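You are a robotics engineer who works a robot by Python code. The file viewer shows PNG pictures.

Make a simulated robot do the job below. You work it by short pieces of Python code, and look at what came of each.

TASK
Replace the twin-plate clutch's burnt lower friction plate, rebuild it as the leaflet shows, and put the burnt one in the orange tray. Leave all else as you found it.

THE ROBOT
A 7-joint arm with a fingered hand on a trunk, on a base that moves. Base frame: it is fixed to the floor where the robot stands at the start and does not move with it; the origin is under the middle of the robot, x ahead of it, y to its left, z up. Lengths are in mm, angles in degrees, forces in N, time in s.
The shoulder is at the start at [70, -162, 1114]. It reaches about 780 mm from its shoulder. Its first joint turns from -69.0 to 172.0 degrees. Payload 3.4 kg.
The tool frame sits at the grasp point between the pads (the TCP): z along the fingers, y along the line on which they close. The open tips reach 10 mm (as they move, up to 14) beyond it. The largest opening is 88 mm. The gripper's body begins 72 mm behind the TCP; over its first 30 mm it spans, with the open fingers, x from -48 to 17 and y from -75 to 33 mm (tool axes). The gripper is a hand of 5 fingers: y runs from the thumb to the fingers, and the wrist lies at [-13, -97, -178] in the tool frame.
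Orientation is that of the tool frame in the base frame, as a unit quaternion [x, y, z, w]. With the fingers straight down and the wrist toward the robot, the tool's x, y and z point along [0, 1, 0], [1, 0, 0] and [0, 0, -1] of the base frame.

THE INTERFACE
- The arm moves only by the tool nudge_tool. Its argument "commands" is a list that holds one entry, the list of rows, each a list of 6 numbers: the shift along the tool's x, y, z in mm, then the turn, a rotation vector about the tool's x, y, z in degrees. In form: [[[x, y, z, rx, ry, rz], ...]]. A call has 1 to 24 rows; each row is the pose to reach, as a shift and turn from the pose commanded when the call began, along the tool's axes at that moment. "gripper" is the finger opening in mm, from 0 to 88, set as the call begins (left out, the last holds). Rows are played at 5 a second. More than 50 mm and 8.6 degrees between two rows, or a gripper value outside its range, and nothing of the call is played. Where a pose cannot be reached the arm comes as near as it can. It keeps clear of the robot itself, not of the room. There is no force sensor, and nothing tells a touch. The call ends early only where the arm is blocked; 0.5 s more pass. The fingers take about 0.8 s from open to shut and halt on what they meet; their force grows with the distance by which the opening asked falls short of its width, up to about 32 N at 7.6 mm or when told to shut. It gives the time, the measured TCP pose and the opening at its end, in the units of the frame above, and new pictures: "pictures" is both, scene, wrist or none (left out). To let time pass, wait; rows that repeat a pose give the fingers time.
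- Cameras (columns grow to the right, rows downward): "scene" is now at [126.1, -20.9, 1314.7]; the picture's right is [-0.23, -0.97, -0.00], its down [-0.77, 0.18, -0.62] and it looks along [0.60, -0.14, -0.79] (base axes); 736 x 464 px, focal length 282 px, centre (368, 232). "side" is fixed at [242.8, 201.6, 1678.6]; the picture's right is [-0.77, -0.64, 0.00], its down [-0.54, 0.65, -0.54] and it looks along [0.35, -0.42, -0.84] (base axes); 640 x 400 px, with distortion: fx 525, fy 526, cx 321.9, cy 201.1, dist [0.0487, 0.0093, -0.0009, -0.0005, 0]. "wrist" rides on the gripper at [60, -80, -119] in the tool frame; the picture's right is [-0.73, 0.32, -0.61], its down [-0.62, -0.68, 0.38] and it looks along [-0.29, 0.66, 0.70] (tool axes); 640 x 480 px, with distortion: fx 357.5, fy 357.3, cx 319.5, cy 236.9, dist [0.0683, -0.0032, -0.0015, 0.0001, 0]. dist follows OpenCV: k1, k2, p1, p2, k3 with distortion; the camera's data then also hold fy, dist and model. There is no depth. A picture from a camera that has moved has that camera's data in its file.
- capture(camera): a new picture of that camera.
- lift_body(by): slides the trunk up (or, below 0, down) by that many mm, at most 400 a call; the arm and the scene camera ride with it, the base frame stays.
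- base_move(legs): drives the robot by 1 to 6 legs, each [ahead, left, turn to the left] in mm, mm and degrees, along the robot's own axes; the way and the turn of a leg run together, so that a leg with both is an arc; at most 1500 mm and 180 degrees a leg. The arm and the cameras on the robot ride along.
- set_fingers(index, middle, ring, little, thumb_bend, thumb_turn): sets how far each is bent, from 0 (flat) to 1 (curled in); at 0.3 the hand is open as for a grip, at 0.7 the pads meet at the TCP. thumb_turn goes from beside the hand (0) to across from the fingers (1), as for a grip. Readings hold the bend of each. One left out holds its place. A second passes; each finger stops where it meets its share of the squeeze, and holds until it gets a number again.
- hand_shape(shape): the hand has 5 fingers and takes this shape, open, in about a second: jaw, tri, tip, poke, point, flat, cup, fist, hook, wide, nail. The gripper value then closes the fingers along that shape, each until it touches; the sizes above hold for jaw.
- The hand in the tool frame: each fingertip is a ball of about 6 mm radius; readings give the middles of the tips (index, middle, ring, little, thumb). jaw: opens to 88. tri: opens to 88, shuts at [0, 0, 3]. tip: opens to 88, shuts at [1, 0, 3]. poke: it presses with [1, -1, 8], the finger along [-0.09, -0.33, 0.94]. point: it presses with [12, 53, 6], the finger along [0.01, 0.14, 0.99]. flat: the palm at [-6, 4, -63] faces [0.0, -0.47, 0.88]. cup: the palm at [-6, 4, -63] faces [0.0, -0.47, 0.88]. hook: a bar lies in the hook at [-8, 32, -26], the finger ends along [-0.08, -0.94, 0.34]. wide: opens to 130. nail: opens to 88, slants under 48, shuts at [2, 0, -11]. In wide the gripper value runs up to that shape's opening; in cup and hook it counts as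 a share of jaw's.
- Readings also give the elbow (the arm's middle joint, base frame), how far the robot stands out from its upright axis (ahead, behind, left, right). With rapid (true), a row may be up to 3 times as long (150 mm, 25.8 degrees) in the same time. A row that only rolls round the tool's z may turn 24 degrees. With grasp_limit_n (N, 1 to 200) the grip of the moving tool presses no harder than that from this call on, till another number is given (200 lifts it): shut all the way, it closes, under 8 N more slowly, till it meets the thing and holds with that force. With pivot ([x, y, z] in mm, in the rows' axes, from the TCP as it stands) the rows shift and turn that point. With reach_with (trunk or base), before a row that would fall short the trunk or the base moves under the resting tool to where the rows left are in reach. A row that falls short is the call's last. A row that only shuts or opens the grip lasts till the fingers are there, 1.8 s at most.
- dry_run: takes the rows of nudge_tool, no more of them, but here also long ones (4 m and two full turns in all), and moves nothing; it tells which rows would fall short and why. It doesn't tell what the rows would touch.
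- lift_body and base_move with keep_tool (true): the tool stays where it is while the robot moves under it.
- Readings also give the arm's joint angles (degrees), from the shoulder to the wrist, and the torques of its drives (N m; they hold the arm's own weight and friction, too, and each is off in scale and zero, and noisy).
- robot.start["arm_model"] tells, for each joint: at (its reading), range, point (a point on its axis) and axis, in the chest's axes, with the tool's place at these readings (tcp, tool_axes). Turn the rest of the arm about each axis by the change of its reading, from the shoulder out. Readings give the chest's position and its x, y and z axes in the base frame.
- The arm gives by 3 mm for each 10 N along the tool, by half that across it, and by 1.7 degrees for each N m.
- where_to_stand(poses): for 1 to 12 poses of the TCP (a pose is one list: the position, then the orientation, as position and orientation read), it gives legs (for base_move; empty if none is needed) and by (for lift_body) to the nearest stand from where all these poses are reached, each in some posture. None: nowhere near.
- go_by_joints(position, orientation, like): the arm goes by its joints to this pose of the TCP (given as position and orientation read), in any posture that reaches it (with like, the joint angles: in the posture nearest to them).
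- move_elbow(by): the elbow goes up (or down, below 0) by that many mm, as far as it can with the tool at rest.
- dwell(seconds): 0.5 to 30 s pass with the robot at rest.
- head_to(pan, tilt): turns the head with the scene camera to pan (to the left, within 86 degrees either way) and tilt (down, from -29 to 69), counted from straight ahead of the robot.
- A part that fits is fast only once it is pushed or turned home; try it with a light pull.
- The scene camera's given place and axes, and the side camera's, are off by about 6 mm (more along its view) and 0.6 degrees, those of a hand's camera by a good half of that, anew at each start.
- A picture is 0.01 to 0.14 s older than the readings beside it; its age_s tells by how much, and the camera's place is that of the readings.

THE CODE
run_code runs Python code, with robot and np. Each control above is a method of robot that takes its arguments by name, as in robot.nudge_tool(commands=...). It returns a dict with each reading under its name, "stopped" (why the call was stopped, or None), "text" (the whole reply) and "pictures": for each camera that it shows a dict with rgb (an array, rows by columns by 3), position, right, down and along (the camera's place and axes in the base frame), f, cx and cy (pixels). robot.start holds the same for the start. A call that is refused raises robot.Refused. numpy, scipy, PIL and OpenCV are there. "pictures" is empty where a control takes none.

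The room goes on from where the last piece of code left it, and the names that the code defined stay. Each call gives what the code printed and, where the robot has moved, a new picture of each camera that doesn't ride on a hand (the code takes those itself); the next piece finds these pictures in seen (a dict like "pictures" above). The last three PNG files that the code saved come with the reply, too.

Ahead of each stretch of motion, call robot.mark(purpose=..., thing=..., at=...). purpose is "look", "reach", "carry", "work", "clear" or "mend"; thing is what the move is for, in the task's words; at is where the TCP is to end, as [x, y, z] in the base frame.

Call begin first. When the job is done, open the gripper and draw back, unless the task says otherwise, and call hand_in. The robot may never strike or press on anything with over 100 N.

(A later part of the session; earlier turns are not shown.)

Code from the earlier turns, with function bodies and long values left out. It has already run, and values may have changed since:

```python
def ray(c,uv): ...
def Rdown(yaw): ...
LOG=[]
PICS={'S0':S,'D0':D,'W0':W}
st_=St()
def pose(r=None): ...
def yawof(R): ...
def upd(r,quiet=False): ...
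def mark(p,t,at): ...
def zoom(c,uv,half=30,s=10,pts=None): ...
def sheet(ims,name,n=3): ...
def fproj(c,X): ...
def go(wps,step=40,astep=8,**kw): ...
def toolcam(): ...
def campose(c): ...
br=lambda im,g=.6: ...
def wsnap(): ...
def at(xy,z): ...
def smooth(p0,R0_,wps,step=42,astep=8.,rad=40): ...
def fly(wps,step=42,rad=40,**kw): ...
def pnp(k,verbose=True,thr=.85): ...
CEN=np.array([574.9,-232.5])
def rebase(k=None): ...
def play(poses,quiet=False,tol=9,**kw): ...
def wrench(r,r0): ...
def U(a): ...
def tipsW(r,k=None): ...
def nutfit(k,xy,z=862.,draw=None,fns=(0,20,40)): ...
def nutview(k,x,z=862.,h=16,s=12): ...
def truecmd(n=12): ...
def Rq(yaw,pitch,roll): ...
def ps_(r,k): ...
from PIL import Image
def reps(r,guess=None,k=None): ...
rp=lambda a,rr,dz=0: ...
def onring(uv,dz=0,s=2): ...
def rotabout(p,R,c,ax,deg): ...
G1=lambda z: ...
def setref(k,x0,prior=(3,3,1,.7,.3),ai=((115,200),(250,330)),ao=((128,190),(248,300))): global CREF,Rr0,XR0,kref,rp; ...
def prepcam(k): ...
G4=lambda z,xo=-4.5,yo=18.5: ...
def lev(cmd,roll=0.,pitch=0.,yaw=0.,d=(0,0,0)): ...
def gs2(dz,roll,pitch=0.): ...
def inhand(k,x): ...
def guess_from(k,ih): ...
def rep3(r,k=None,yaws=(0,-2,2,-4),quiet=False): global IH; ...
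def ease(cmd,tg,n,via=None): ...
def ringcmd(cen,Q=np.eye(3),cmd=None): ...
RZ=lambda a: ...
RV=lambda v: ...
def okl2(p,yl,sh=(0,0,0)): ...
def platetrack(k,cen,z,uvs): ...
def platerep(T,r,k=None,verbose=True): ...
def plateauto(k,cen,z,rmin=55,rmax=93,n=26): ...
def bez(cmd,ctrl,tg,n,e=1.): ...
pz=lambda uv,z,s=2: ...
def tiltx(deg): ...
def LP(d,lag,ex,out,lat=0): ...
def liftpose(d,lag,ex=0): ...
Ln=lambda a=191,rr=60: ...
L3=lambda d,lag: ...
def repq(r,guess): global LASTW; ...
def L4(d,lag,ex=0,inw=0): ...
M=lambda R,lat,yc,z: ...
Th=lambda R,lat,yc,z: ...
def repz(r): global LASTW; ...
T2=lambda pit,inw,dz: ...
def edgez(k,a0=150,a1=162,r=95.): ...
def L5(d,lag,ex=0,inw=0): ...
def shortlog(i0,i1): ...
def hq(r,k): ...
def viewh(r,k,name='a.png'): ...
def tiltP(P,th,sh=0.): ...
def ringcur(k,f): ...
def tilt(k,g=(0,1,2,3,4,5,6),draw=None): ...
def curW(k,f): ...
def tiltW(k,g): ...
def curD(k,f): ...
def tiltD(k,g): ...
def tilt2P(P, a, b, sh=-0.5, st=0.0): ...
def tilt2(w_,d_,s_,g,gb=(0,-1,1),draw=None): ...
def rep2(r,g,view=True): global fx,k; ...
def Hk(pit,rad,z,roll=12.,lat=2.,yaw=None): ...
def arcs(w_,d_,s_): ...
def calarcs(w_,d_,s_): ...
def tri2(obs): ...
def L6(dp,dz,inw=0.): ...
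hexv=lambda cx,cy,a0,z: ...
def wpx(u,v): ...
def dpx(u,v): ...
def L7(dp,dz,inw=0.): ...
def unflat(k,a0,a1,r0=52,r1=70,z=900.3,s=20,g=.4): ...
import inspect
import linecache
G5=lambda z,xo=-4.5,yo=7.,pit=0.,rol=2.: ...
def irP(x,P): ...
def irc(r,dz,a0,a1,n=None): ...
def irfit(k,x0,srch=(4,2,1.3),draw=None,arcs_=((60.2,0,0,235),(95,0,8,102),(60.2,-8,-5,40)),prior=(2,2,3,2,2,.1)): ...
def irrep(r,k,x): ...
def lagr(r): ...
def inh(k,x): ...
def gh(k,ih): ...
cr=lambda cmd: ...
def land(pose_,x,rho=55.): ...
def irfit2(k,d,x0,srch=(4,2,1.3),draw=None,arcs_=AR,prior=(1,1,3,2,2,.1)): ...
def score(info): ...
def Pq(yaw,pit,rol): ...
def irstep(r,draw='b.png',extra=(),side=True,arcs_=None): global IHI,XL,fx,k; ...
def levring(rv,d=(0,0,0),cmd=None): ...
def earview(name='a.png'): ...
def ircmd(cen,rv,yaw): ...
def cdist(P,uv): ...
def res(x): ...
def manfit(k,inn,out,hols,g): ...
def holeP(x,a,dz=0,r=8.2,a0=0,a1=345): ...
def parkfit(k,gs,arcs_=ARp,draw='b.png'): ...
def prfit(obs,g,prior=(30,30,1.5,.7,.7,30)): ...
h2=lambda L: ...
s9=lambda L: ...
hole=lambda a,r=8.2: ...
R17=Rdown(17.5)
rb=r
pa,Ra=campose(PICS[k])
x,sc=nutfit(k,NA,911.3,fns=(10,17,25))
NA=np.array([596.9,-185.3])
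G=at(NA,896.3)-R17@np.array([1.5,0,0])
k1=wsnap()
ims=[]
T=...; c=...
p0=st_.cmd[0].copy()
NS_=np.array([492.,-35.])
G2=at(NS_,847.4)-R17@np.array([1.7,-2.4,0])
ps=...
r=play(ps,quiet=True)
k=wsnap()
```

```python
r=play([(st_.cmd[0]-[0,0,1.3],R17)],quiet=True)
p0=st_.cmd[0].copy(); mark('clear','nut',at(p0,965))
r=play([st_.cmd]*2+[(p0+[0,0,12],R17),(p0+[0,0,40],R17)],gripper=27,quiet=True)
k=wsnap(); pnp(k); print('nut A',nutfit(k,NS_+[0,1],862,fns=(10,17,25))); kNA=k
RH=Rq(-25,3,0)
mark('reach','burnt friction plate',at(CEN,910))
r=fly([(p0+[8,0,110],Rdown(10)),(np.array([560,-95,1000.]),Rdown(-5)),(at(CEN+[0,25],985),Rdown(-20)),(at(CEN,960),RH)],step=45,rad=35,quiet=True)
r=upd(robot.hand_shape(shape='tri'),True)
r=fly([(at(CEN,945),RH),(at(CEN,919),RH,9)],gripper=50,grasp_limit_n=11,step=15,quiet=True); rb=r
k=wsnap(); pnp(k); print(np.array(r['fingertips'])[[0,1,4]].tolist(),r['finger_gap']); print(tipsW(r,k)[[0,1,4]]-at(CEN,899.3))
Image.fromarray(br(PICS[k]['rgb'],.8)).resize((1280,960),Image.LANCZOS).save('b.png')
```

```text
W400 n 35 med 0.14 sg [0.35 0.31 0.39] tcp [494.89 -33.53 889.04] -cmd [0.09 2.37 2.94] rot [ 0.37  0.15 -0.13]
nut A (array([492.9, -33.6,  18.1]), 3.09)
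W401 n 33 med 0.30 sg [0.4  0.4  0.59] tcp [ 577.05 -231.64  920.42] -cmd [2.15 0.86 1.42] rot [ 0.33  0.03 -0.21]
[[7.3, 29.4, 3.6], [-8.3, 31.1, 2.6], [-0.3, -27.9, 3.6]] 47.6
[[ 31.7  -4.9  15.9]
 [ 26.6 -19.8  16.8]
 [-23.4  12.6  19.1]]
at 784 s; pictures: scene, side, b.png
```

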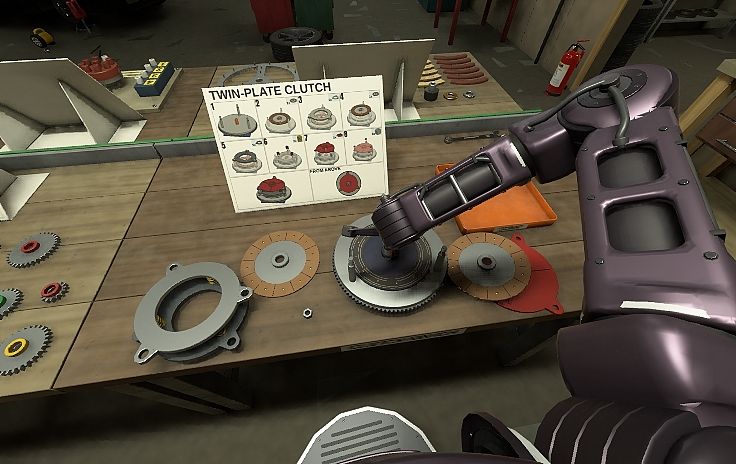

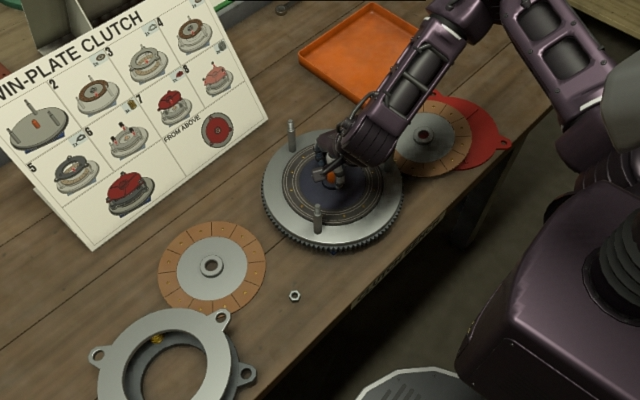

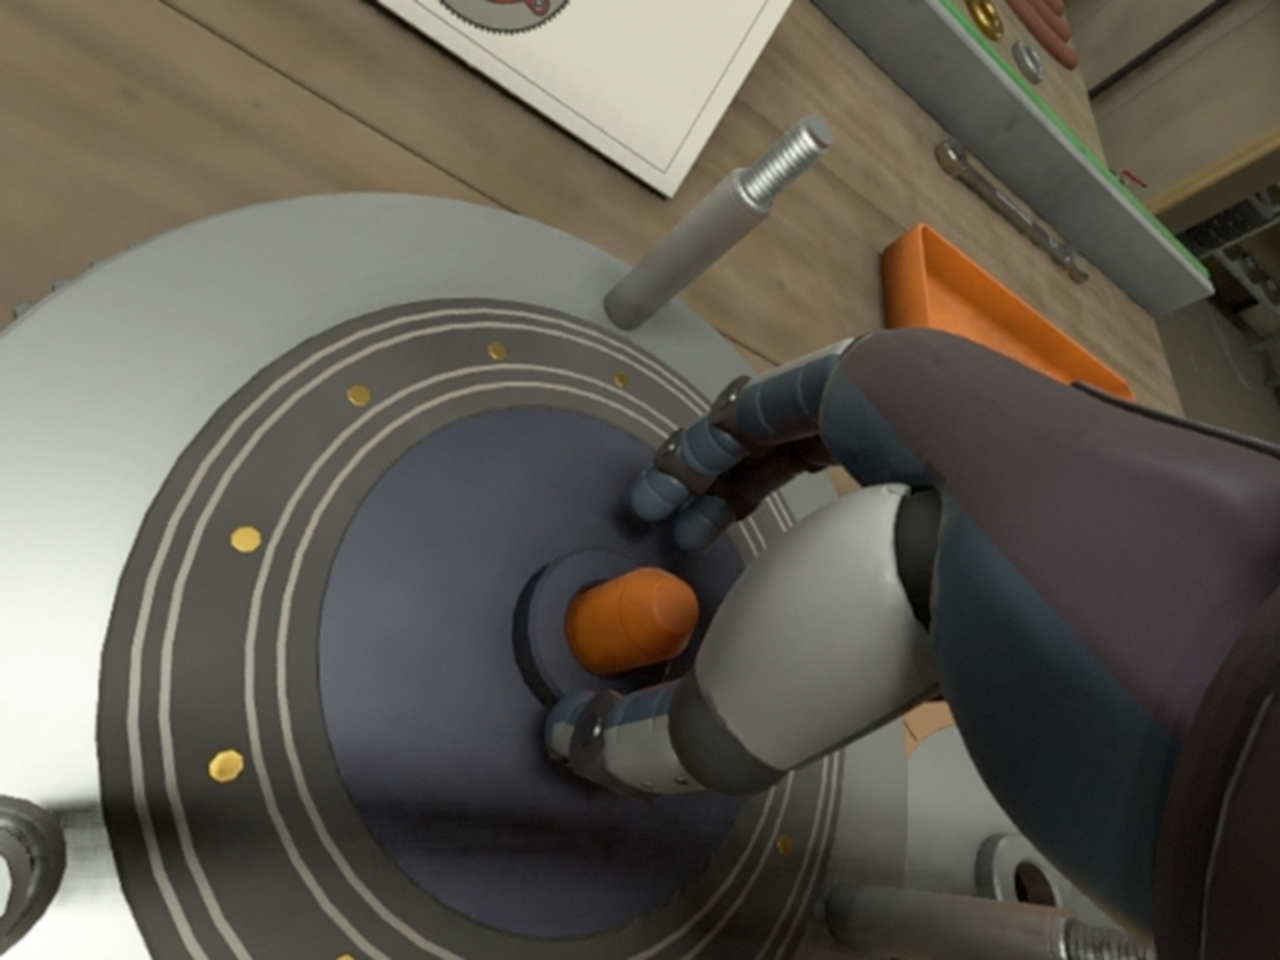

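```python
YS=-25.; xs=U(YS+90); ys=U(YS); BS=np.c_[xs,ys,[0,0,1]]; RCp=np.array(CEN[:2])
d=campose(PICS[k])[0]-st_.cmd[0]; GH=at(CEN,906.3)-d-.5*ys+.3*xs
r=go([(at(GH,914),RH,5),(GH,RH,3.3)],quiet=True); k=wsnap(); pnp(k); ps_(r,k)
mark('work','burnt friction plate',GH)
r=play([st_.cmd]*6,gripper=0,grasp_limit_n=11,quiet=True); k0=wsnap(); pnp(k0); ps_(r,k0); print(r['finger_gap'])
ims=[]
for kk in (k,k0):
    c=PICS[kk]; p,R=campose(c); T=c['tips'][[0,1,4]]@R.T+p; ims.append(br(zoom(c,fproj(c,T).mean(0),100,4,pts=fproj(c,T)),.55))
sheet(ims,'a.png',2)
```

```text
W402 n 30 med 0.25 sg [0.4  0.4  0.61] tcp [ 573.01 -231.61  910.23] -cmd [0.59 1.27 5.35] rot [ 0.23 -0.38 -0.26]
W402 lag [-2.5  0.8 -5.4] F [ 3.5 -0.3 -8.7] | i,m,r,t x [  6.   -7.2 -21.2  -0.1] y [ 29.2  28.4  -5.8 -33.6] z [906.4 905.4 956.6 908.1] t 785.2
    tips [[6.1, 31.4, 2.4], [-7.1, 30.7, 3.3], [-20.9, -5.8, -46.3], [-0.3, -31.4, 3.6]] [0.48, 0.48, 0.95, 0.96, 0.47, 1.0]
W403 n 31 med 0.30 sg [0.38 0.4  0.6 ] tcp [ 573.3  -232.22  909.93] -cmd [0.88 0.67 5.05] rot [ 0.25 -0.45 -0.32]
W403 lag [-2.   0.3 -5. ] F [ 0.9 -0.6 -7.2] | i,m,r,t x [  6.5  -7.3 -20.4  -0.6] y [ 21.5  20.5  -4.8 -24.7] z [905.7 906.  961.7 909.5] t 787.4
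    tips [[7.0, 23.2, 3.2], [-6.8, 22.3, 2.8], [-19.7, -5.6, -51.7], [-0.3, -23.1, 1.5]] [0.54, 0.56, 0.99, 1.0, 0.55, 1.0]
33.7
at 787 s; pictures: scene, side, a.png
```

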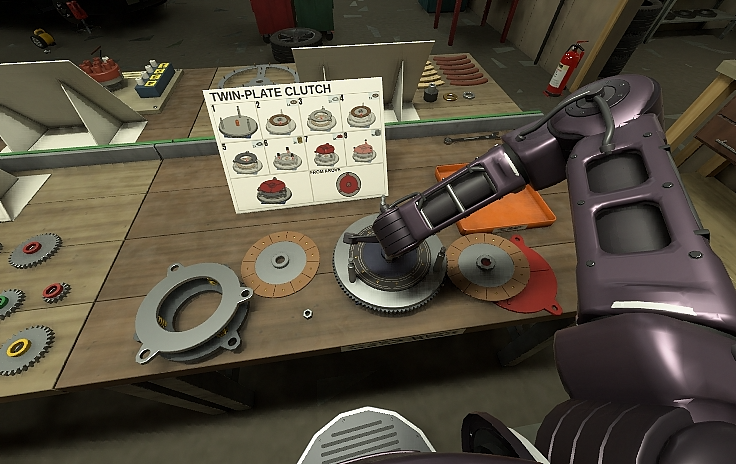

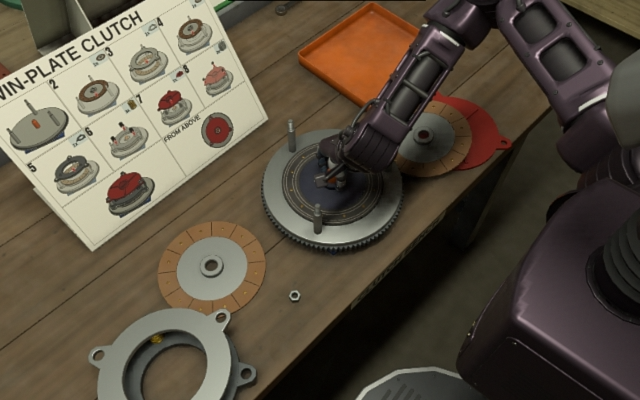

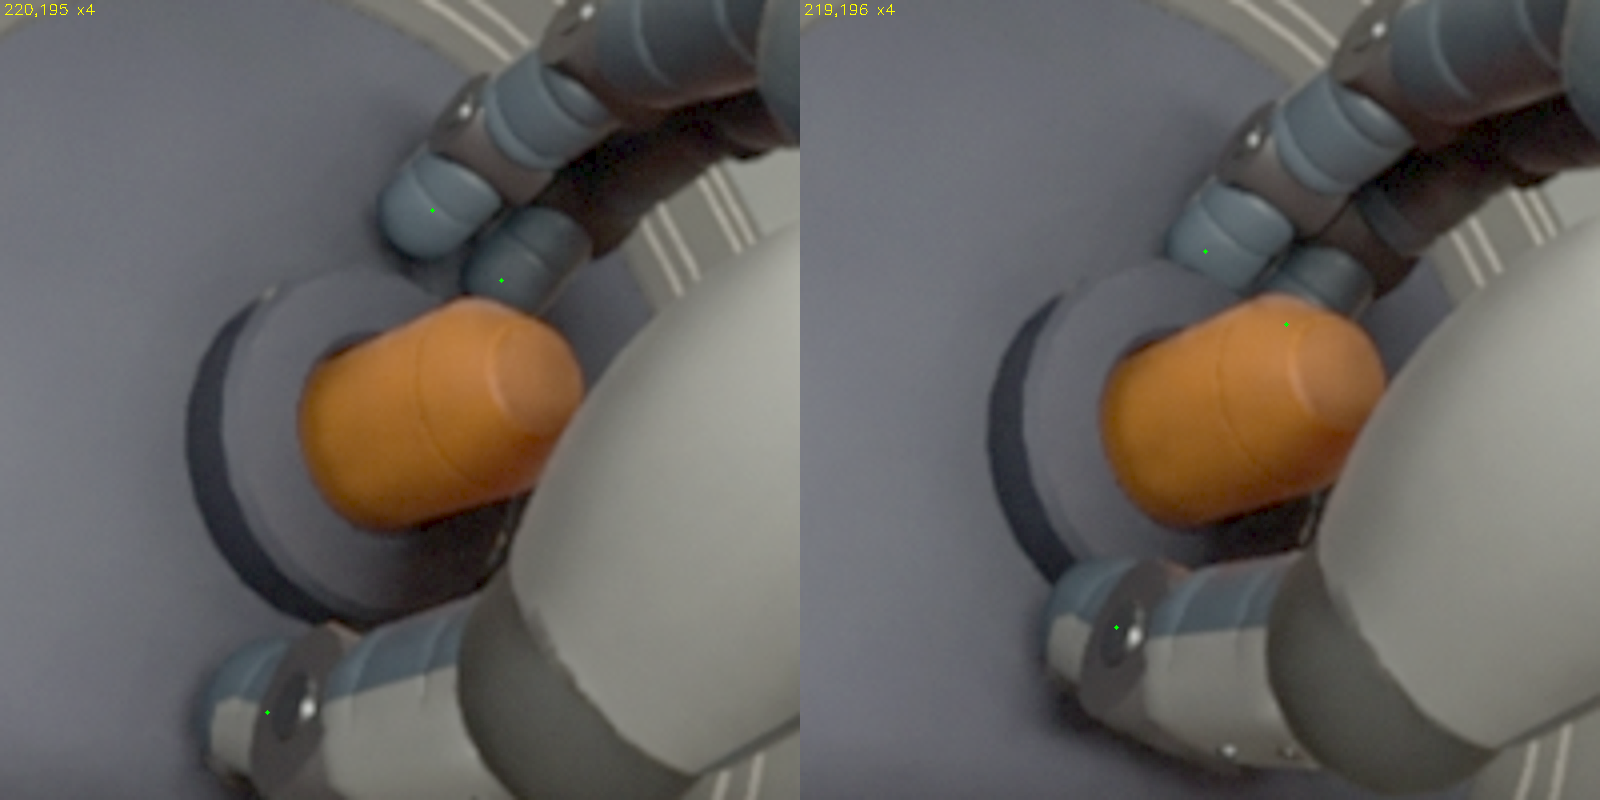

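```python
TP=plateauto(k0,CEN,900.3,rmin=60,n=16); print(len(TP.P))
pa=campose(PICS[k0])[0]; GH2=st_.cmd[0]+[.6,-.3,0]
mark('carry','burnt friction plate',[720,-565,865])
r=go([(at(GH2,918),RH)],step=2.7,quiet=True); k=platerep(TP,r); print(np.round(wrench(r,rb)[0][:3],1),r['finger_gap'])
def slip(T): return T.ct-T.hand[1].T@(T.c0-T.hand[0])
if np.linalg.norm(slip(TP))<1.2:
    r=play(ease(st_.cmd,(at(GH2,955),RH),8),quiet=True); k=platerep(TP,r); print(np.round(wrench(r,rb)[0][:3],1),r['finger_gap'])
Image.fromarray(br(PICS[k]['rgb'],.8)).resize((1280,960),Image.LANCZOS).save('b.png')
```

```text
16
W404 e 0.077 plate centre [ 574.6 -232.2  901.7] normal [-0.   0.1] | slip in tool [ 0.2 -0.2  8.4] turn [-0.5  0.1 -0.1] tips [[6.2, 17.7, 2.5], [-7.2, 20.2, 3.8], [1.2, -13.1, 0.8]] t 788.9
[-1.8  2.8 -0.4] 25.8
at 789 s; pictures: scene, side, b.png
```

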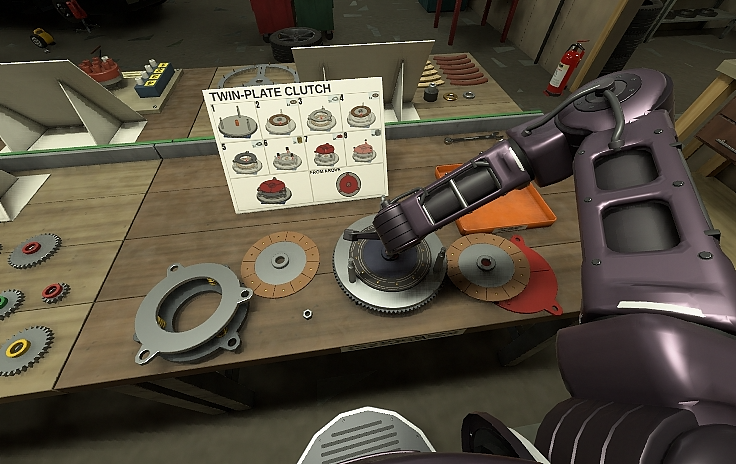

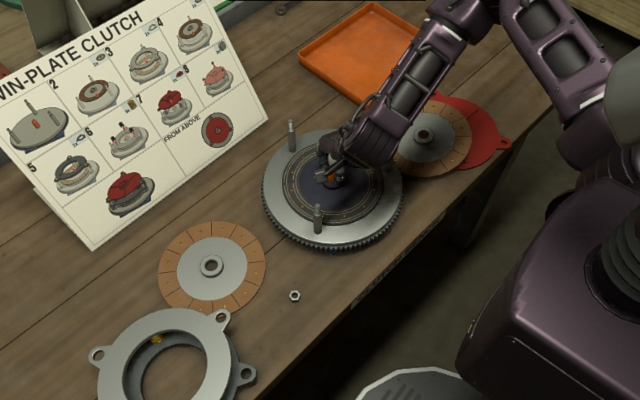

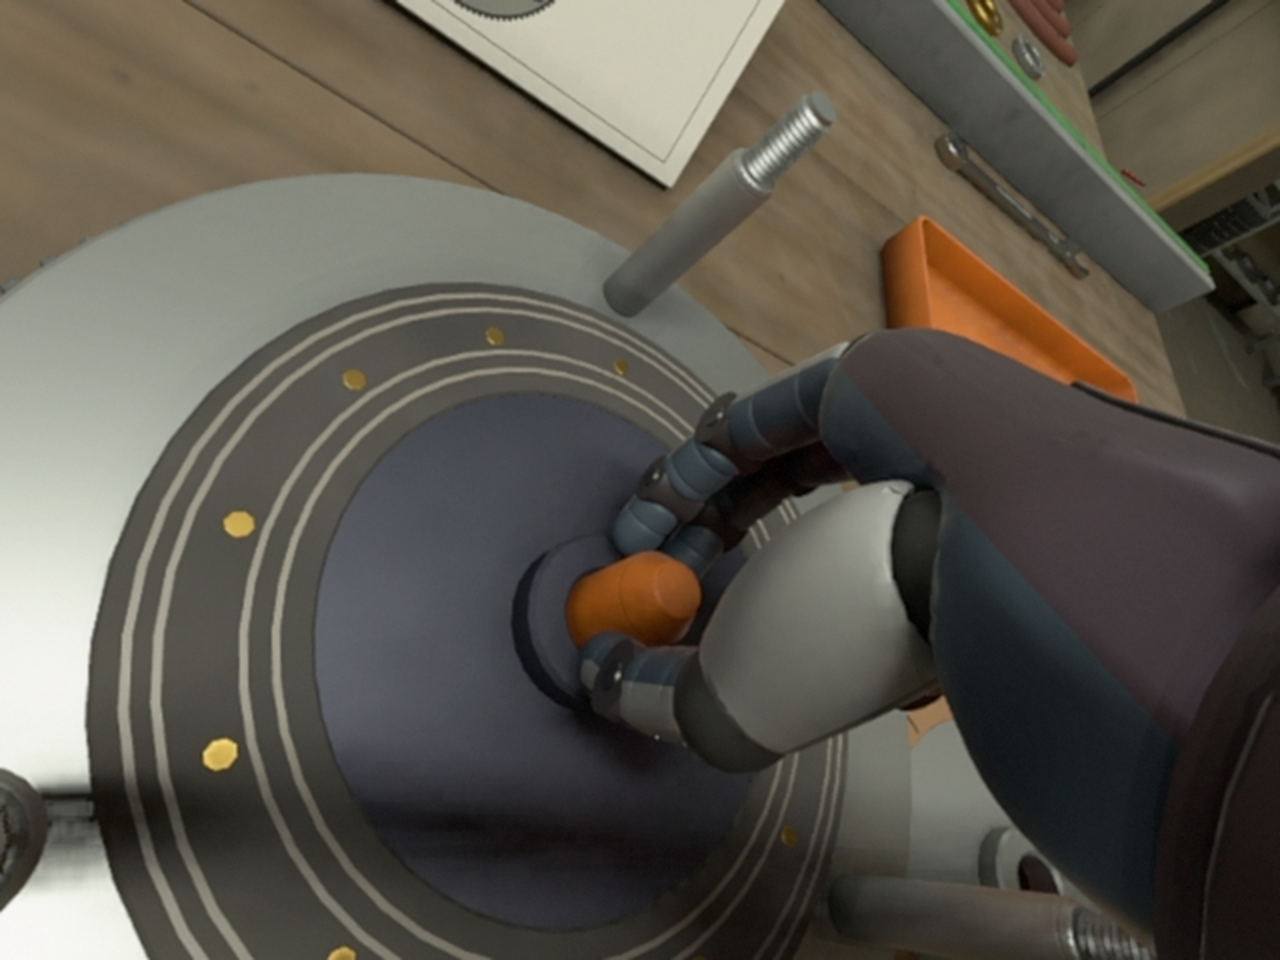

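```python
RH=Rq(-25,-.8,0); d=np.array([1.7,.7,1.2]); GH=at(CEN,905.2)-d+.2*ys+.3*xs
mark('mend','burnt friction plate',GH)
r=play([(at(GH,918),RH)]*2,gripper=50,grasp_limit_n=14,quiet=True); print(np.array(r['fingertips'])[[0,1,4]].tolist()); k=wsnap(); pnp(k); rb=r; ps_(r,k)
T=tipsW(r,k)-at(CEN,0)
if min(np.hypot(T[4,0],T[4,1])-27.5,np.hypot(T[0,0],T[0,1])-26,np.hypot(T[1,0],T[1,1])-26)>0:
    r=go([(GH,RH,3.6)],quiet=True); k=wsnap(); pnp(k); ps_(r,k)
    r=play([st_.cmd]*8,gripper=0,grasp_limit_n=14,quiet=True); k0=wsnap(); pnp(k0); ps_(r,k0); print(r['finger_gap'])
    ims=[]
    for kk in (k,k0):
        c=PICS[kk]; p,R=campose(c); T=c['tips'][[0,1,4]]@R.T+p; ims.append(br(zoom(c,fproj(c,T).mean(0),100,4,pts=fproj(c,T)),.55))
    sheet(ims,'a.png',2)
```

```text
[[7.7, 31.2, 3.7], [-8.1, 30.0, 3.5], [-0.7, -30.8, 1.9]]
W405 n 29 med 0.31 sg [0.44 0.43 0.62] tcp [ 573.65 -231.35  920.02] -cmd [0.14 1.66 2.02] rot [ 0.24  0.25 -0.22]
W405 lag [-2.6  1.4 -2. ] F [0. 0. 0.] | i,m,r,t x [  8.1  -7.7 -19.7  -0.1] y [ 29.7  28.4  -7.7 -32.4] z [916.6 916.8 968.  917.9] t 790.7
    tips [[7.7, 31.2, 3.7], [-8.1, 30.0, 3.5], [-20.1, -5.6, -48.1], [-0.7, -30.8, 1.9]] [0.47, 0.48, 0.96, 0.98, 0.55, 1.0]
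W406 n 23 med 0.31 sg [0.44 0.44 0.62] tcp [ 573.53 -231.4   908.66] -cmd [0.02 1.61 4.66] rot [ 0.3   0.24 -0.21]
W406 lag [-2.5  1.5 -4.7] F [-1.7 -0.4 -5.1] | i,m,r,t x [  8.1  -7.8 -20.    1.2] y [ 29.6  28.2  -7.9 -33.8] z [905.2 905.4 954.8 906.8] t 792.1
    tips [[7.7, 31.2, 3.7], [-8.1, 30.0, 3.5], [-20.3, -5.7, -46.2], [0.7, -32.1, 1.6]] [0.47, 0.48, 0.95, 0.96, 0.48, 1.0]
W407 n 25 med 0.32 sg [0.41 0.43 0.62] tcp [ 575.33 -232.42  908.88] -cmd [1.82 0.6  4.88] rot [ 0.53 -0.   -0.25]
W407 lag [-2.4 -0.6 -4.9] F [ 0.4 -1.3 -6.3] | i,m,r,t x [  8.3  -6.9 -21.1   0.7] y [ 21.4  19.5  -7.  -24.4] z [906.2 906.1 960.5 906.5] t 793.9
    tips [[8.1, 21.0, 3.0], [-7.1, 19.2, 2.9], [-21.0, -6.8, -51.9], [0.3, -24.8, 2.1]] [0.56, 0.57, 1.0, 1.0, 0.55, 1.0]
32.1
at 794 s; pictures: scene, side, a.png
```

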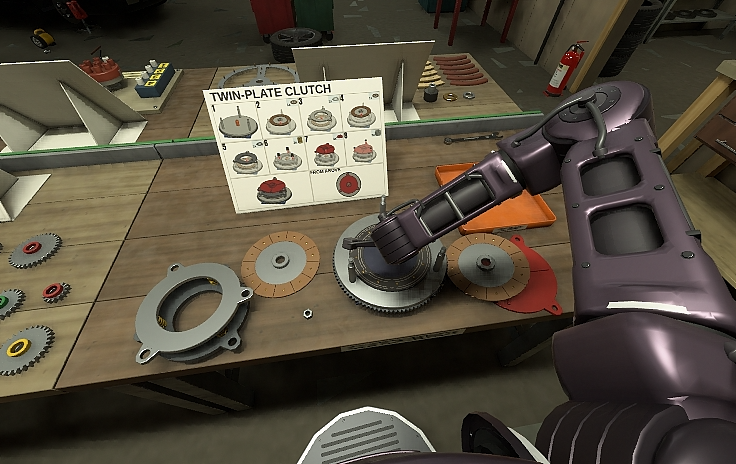

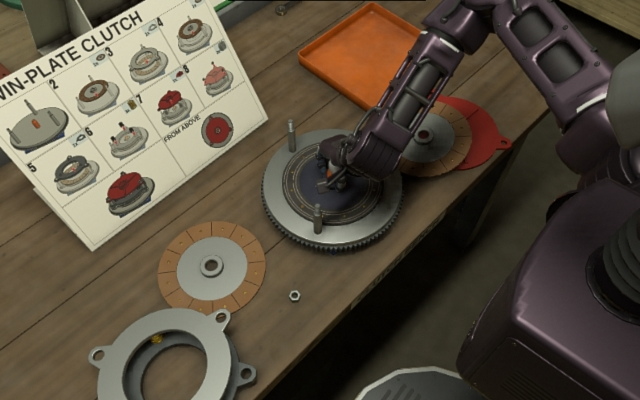

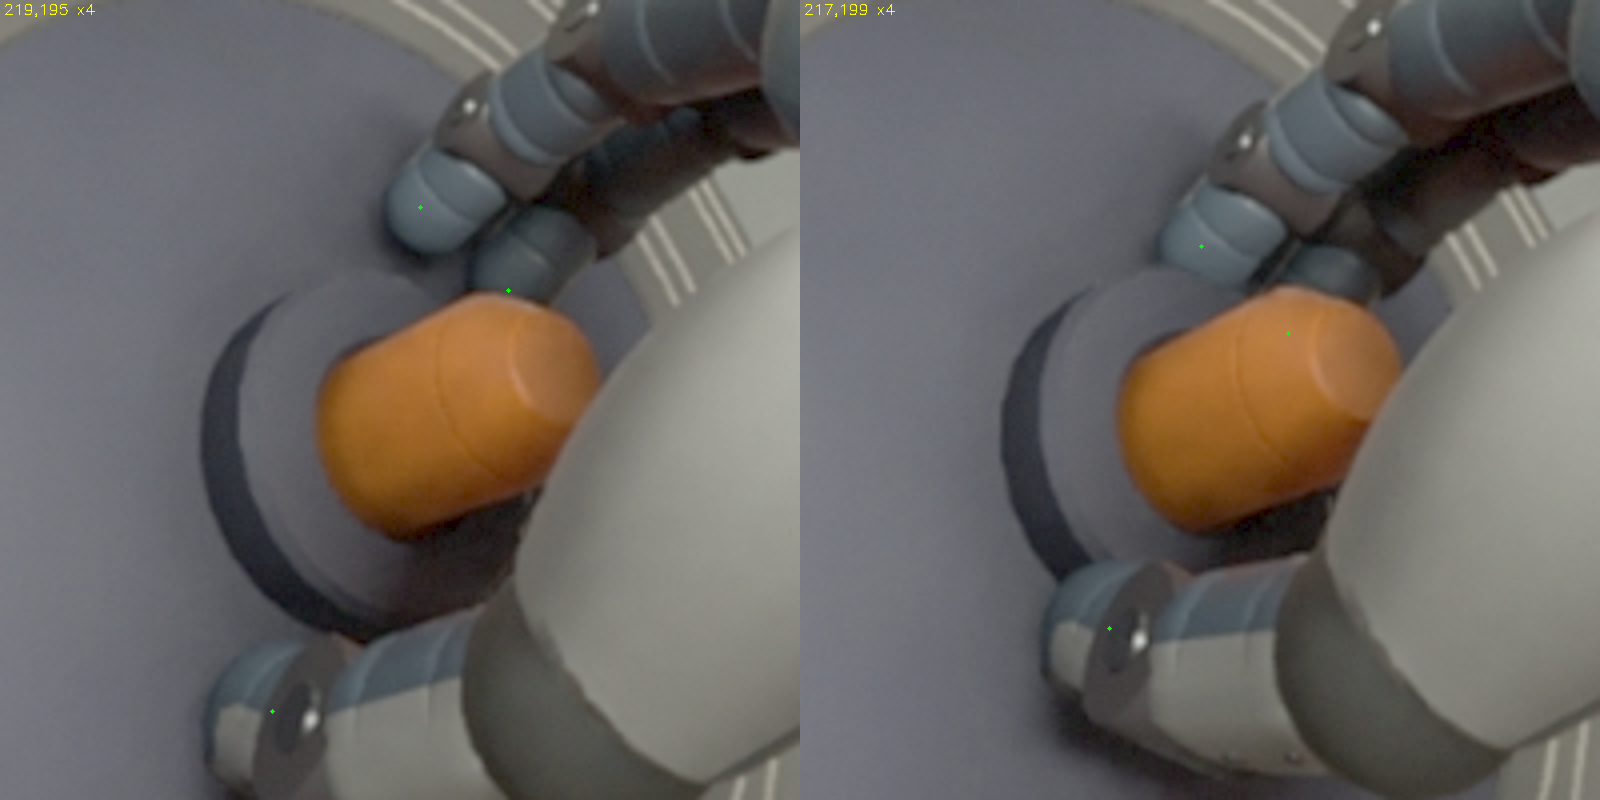

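```python
TP=plateauto(k0,CEN,900.3,rmin=60,n=16); GH2=st_.cmd[0].copy()
mark('carry','burnt friction plate',[720,-565,865])
r=go([(at(GH2,917),RH)],step=2.6,quiet=True); k=platerep(TP,r); print(np.round(wrench(r,rb)[0][:3],1),r['finger_gap'])
if np.linalg.norm(slip(TP))<1.2:
    r=play(ease(st_.cmd,(at(GH2,953),RH),9),quiet=True); k=platerep(TP,r); print(np.round(wrench(r,rb)[0][:3],1),r['finger_gap'])
Image.fromarray(br(PICS[k]['rgb'],.8)).resize((1280,960),Image.LANCZOS).save('b.png')
```

```text
W408 e 0.047 plate centre [ 575.8 -232.2  906.4] normal [-0.4 -0.2] | slip in tool [0.2 0.3 1.1] turn [-0.2  0.6 -0.2] tips [[7.2, 20.4, 4.5], [-6.8, 20.1, 4.1], [-0.2, -24.5, 1.9]] t 795.2
[-2.3  0.   4.6] 30.9
W409 e 0.549 plate centre [ 576.6 -229.1  954.6] normal [-0.3 12.9] | slip in tool [ 2.9  1.8 -8.9] turn [ -5.2 -11.6  -3.8] tips [[7.1, 3.0, 3.2], [-8.5, 2.2, 2.6], [-0.5, -2.9, 2.4]] t 797.5
[ 2.5  1.8 -2. ] 0.1
at 798 s; pictures: scene, side, b.png
```

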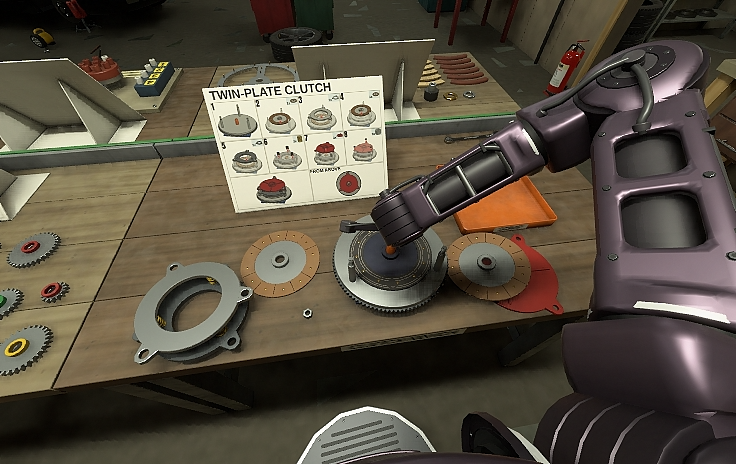

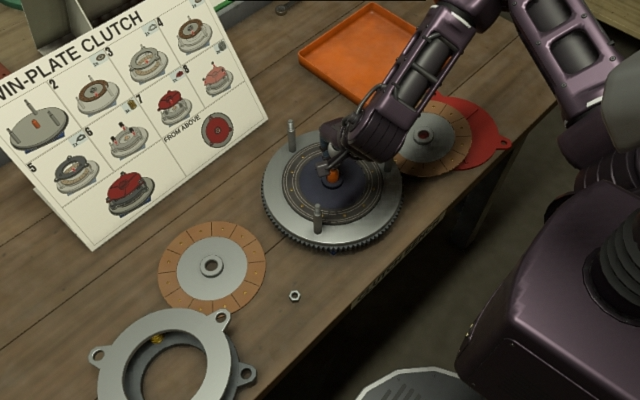

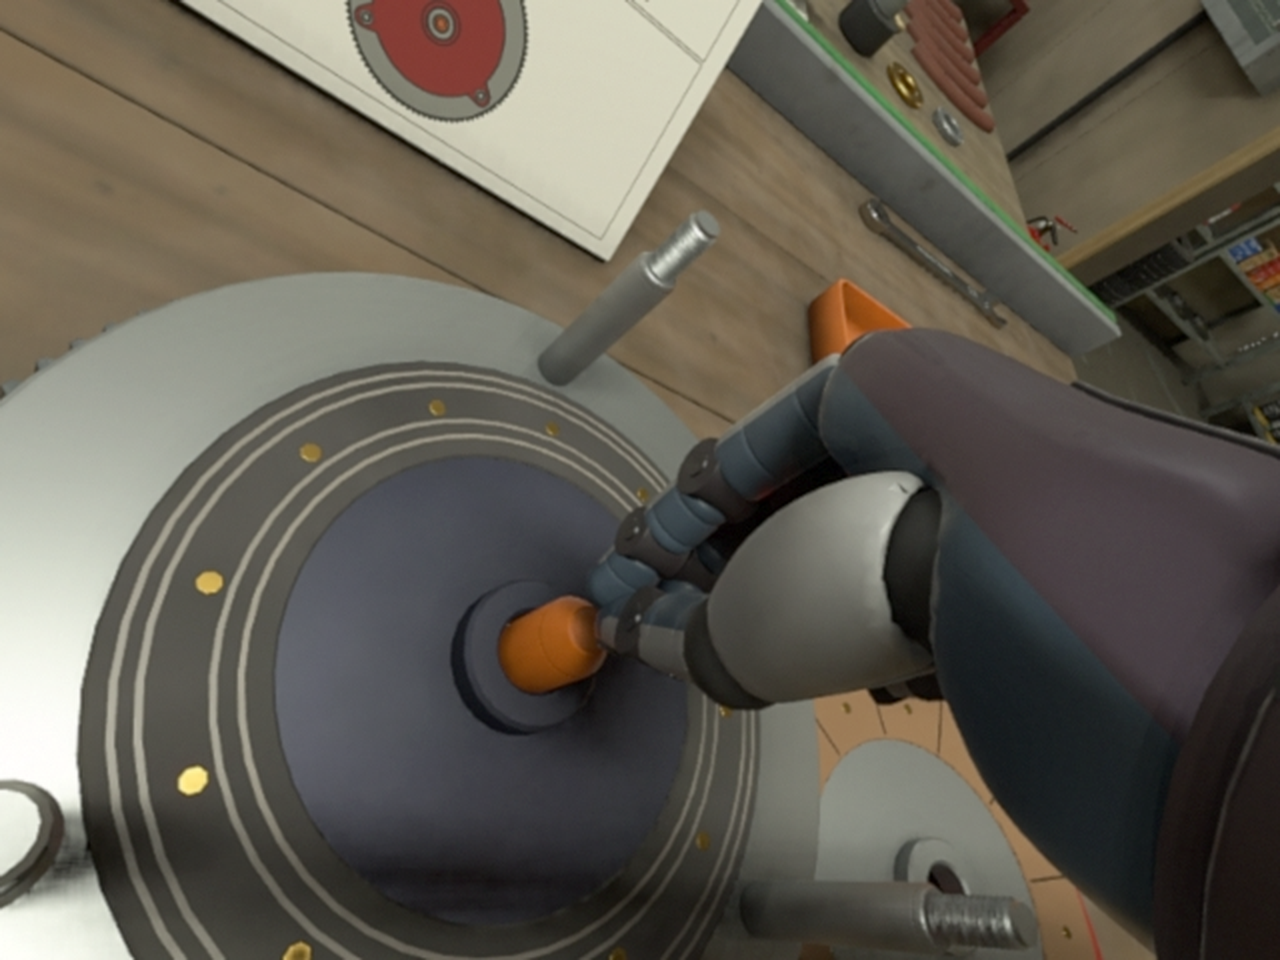

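```python
tc=toolcam()
def toolray(kk,uv,x):
    c=PICS[kk]; p,R=campose(c); v=R.T@ray(c,np.array([uv],float))[0]; o=tc['position']; return np.round(o+v*(x-o[0])/v[0],1)
print('nail thumb IP',[toolray('W397',(231+282/4,199+716/4),x) for x in (8,10)],'tip',PICS['W397']['tips'][4])
print('nail index DIP',[toolray('W397',(231+487/4,199+123/4),x) for x in (8,10)],'tip',PICS['W397']['tips'][0])
print('middle DIP',[toolray('W397',(231+533/4,199+352/4),x) for x in (-2,0)])
print('tri thumb IP',[toolray('W407',(217+(1139-800)/4,199+638/4),x) for x in (8,10)],'tip',PICS['W407']['tips'][4])
print('tri index DIP',[toolray('W407',(217+(1245-800)/4,199+142/4),x) for x in (13,15)],'tip',PICS['W407']['tips'][0])
print('tri open thumb IP',[toolray('W406',(219+311/4,195+719/4),x) for x in (8,10)],'tip',PICS['W406']['tips'][4])
print('tri open index DIP',[toolray('W406',(219+470/4,195+106/4),x) for x in (13,15)],'tip',PICS['W406']['tips'][0])
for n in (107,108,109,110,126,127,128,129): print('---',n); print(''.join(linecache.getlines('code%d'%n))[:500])
c=PICS['W399']; sheet([br(zoom(c,(315,330),55,14),.55),br(zoom(PICS['W397'],(320,330),55,14),.55)],'a.png',2)
```

```text
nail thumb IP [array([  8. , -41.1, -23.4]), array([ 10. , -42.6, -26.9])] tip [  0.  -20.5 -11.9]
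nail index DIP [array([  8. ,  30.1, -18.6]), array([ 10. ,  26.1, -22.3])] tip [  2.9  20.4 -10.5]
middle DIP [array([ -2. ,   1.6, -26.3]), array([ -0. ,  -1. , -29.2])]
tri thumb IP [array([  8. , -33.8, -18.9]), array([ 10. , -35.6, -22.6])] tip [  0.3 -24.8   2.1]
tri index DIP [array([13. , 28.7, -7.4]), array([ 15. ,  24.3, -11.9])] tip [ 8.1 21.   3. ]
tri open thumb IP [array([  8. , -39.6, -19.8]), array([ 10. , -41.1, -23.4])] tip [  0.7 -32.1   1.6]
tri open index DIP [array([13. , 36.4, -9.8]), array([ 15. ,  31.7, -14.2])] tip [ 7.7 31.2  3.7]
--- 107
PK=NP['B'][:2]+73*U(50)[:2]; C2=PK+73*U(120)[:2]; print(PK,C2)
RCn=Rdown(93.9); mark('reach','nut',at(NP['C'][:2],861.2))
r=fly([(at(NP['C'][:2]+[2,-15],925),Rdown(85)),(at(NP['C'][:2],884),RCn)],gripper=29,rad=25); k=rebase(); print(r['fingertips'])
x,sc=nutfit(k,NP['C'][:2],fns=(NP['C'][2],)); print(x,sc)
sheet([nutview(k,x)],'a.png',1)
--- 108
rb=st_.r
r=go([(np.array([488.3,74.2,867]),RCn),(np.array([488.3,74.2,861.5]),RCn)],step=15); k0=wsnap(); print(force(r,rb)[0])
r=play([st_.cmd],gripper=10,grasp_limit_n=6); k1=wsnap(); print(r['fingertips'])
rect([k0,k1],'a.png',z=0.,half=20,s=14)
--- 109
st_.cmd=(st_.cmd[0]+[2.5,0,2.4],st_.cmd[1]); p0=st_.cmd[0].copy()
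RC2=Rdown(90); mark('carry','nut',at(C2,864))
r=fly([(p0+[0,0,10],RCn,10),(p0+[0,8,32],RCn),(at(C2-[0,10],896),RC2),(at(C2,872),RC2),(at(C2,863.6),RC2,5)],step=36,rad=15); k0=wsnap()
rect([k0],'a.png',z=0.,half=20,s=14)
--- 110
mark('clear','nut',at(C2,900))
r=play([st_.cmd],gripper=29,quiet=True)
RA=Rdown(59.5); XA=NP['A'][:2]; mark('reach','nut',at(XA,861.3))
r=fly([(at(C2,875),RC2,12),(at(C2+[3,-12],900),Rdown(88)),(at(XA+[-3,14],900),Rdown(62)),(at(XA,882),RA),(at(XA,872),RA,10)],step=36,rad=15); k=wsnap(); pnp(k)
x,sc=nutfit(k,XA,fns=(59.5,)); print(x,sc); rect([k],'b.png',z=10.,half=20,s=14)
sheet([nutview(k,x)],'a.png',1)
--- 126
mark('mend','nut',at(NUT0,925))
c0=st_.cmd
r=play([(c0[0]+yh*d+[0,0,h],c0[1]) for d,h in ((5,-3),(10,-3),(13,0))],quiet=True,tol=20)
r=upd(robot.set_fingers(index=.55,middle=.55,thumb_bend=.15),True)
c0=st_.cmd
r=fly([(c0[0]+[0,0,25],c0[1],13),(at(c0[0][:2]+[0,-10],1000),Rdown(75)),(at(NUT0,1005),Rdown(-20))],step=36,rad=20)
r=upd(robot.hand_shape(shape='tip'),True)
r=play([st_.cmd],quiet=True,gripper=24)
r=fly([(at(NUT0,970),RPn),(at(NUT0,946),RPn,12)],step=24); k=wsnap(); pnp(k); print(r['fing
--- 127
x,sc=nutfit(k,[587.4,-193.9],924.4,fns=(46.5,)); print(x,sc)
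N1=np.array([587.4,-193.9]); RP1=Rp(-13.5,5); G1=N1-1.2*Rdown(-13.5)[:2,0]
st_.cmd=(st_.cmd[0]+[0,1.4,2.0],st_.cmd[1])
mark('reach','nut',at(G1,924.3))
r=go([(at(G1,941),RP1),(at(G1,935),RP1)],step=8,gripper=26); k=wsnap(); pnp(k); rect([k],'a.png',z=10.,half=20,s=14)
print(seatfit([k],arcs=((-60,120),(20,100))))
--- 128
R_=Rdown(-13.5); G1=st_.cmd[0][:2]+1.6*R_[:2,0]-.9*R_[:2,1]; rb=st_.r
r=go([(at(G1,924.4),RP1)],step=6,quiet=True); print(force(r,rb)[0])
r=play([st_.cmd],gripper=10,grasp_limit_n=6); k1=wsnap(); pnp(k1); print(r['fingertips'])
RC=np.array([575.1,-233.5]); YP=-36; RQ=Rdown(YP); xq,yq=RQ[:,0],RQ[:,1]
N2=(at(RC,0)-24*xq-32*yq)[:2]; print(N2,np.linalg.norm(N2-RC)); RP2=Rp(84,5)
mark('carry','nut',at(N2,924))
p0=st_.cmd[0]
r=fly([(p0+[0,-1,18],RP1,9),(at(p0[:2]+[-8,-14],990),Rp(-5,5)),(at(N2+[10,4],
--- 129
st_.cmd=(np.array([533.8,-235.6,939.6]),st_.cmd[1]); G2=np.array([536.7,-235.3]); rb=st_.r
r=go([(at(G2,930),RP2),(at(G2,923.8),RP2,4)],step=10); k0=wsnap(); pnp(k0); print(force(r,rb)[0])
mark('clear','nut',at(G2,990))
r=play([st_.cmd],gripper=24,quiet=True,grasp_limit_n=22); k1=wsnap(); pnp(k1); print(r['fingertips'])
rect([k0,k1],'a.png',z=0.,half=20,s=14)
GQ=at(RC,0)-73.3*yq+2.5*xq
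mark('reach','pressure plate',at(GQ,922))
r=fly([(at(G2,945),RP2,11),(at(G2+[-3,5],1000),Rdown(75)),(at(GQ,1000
at 798 s; pictures: none, as the robot has not moved
```

```python
import re
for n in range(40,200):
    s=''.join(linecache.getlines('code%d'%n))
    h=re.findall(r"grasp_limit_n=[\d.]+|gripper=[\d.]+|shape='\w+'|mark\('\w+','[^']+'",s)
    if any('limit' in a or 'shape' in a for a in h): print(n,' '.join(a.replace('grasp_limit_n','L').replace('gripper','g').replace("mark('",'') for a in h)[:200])
for i,L in enumerate(LOG):
    if 100<L['time']<215 and L['shape'] in('tri','jaw','wide') and 30<L['finger_gap']<66:
        p,R=pose(L); print(i,round(L['time'],1),L['shape'],np.round(p,1),round(yawof(R)),L['finger_gap'],np.array(L['fingertips'])[[0,1,4]].tolist())
```

```text
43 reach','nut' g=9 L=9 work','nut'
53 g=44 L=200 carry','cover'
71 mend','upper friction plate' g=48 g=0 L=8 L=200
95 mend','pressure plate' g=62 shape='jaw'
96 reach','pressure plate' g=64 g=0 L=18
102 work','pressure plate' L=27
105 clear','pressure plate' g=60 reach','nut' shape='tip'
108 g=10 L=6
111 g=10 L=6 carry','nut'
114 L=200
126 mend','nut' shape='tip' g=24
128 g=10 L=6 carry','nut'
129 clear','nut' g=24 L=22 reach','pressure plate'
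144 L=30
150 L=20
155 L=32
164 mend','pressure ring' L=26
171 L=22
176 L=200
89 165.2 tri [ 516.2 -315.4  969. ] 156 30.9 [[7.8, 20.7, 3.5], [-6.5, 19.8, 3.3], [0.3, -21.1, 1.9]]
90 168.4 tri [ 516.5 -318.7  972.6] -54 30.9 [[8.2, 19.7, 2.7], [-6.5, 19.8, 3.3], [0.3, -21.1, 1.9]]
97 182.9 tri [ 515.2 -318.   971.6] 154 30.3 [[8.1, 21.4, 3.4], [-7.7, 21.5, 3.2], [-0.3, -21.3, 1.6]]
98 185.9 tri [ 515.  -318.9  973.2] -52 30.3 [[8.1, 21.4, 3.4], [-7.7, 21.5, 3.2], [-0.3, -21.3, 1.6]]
at 798 s; pictures: none, as the robot has not moved
```

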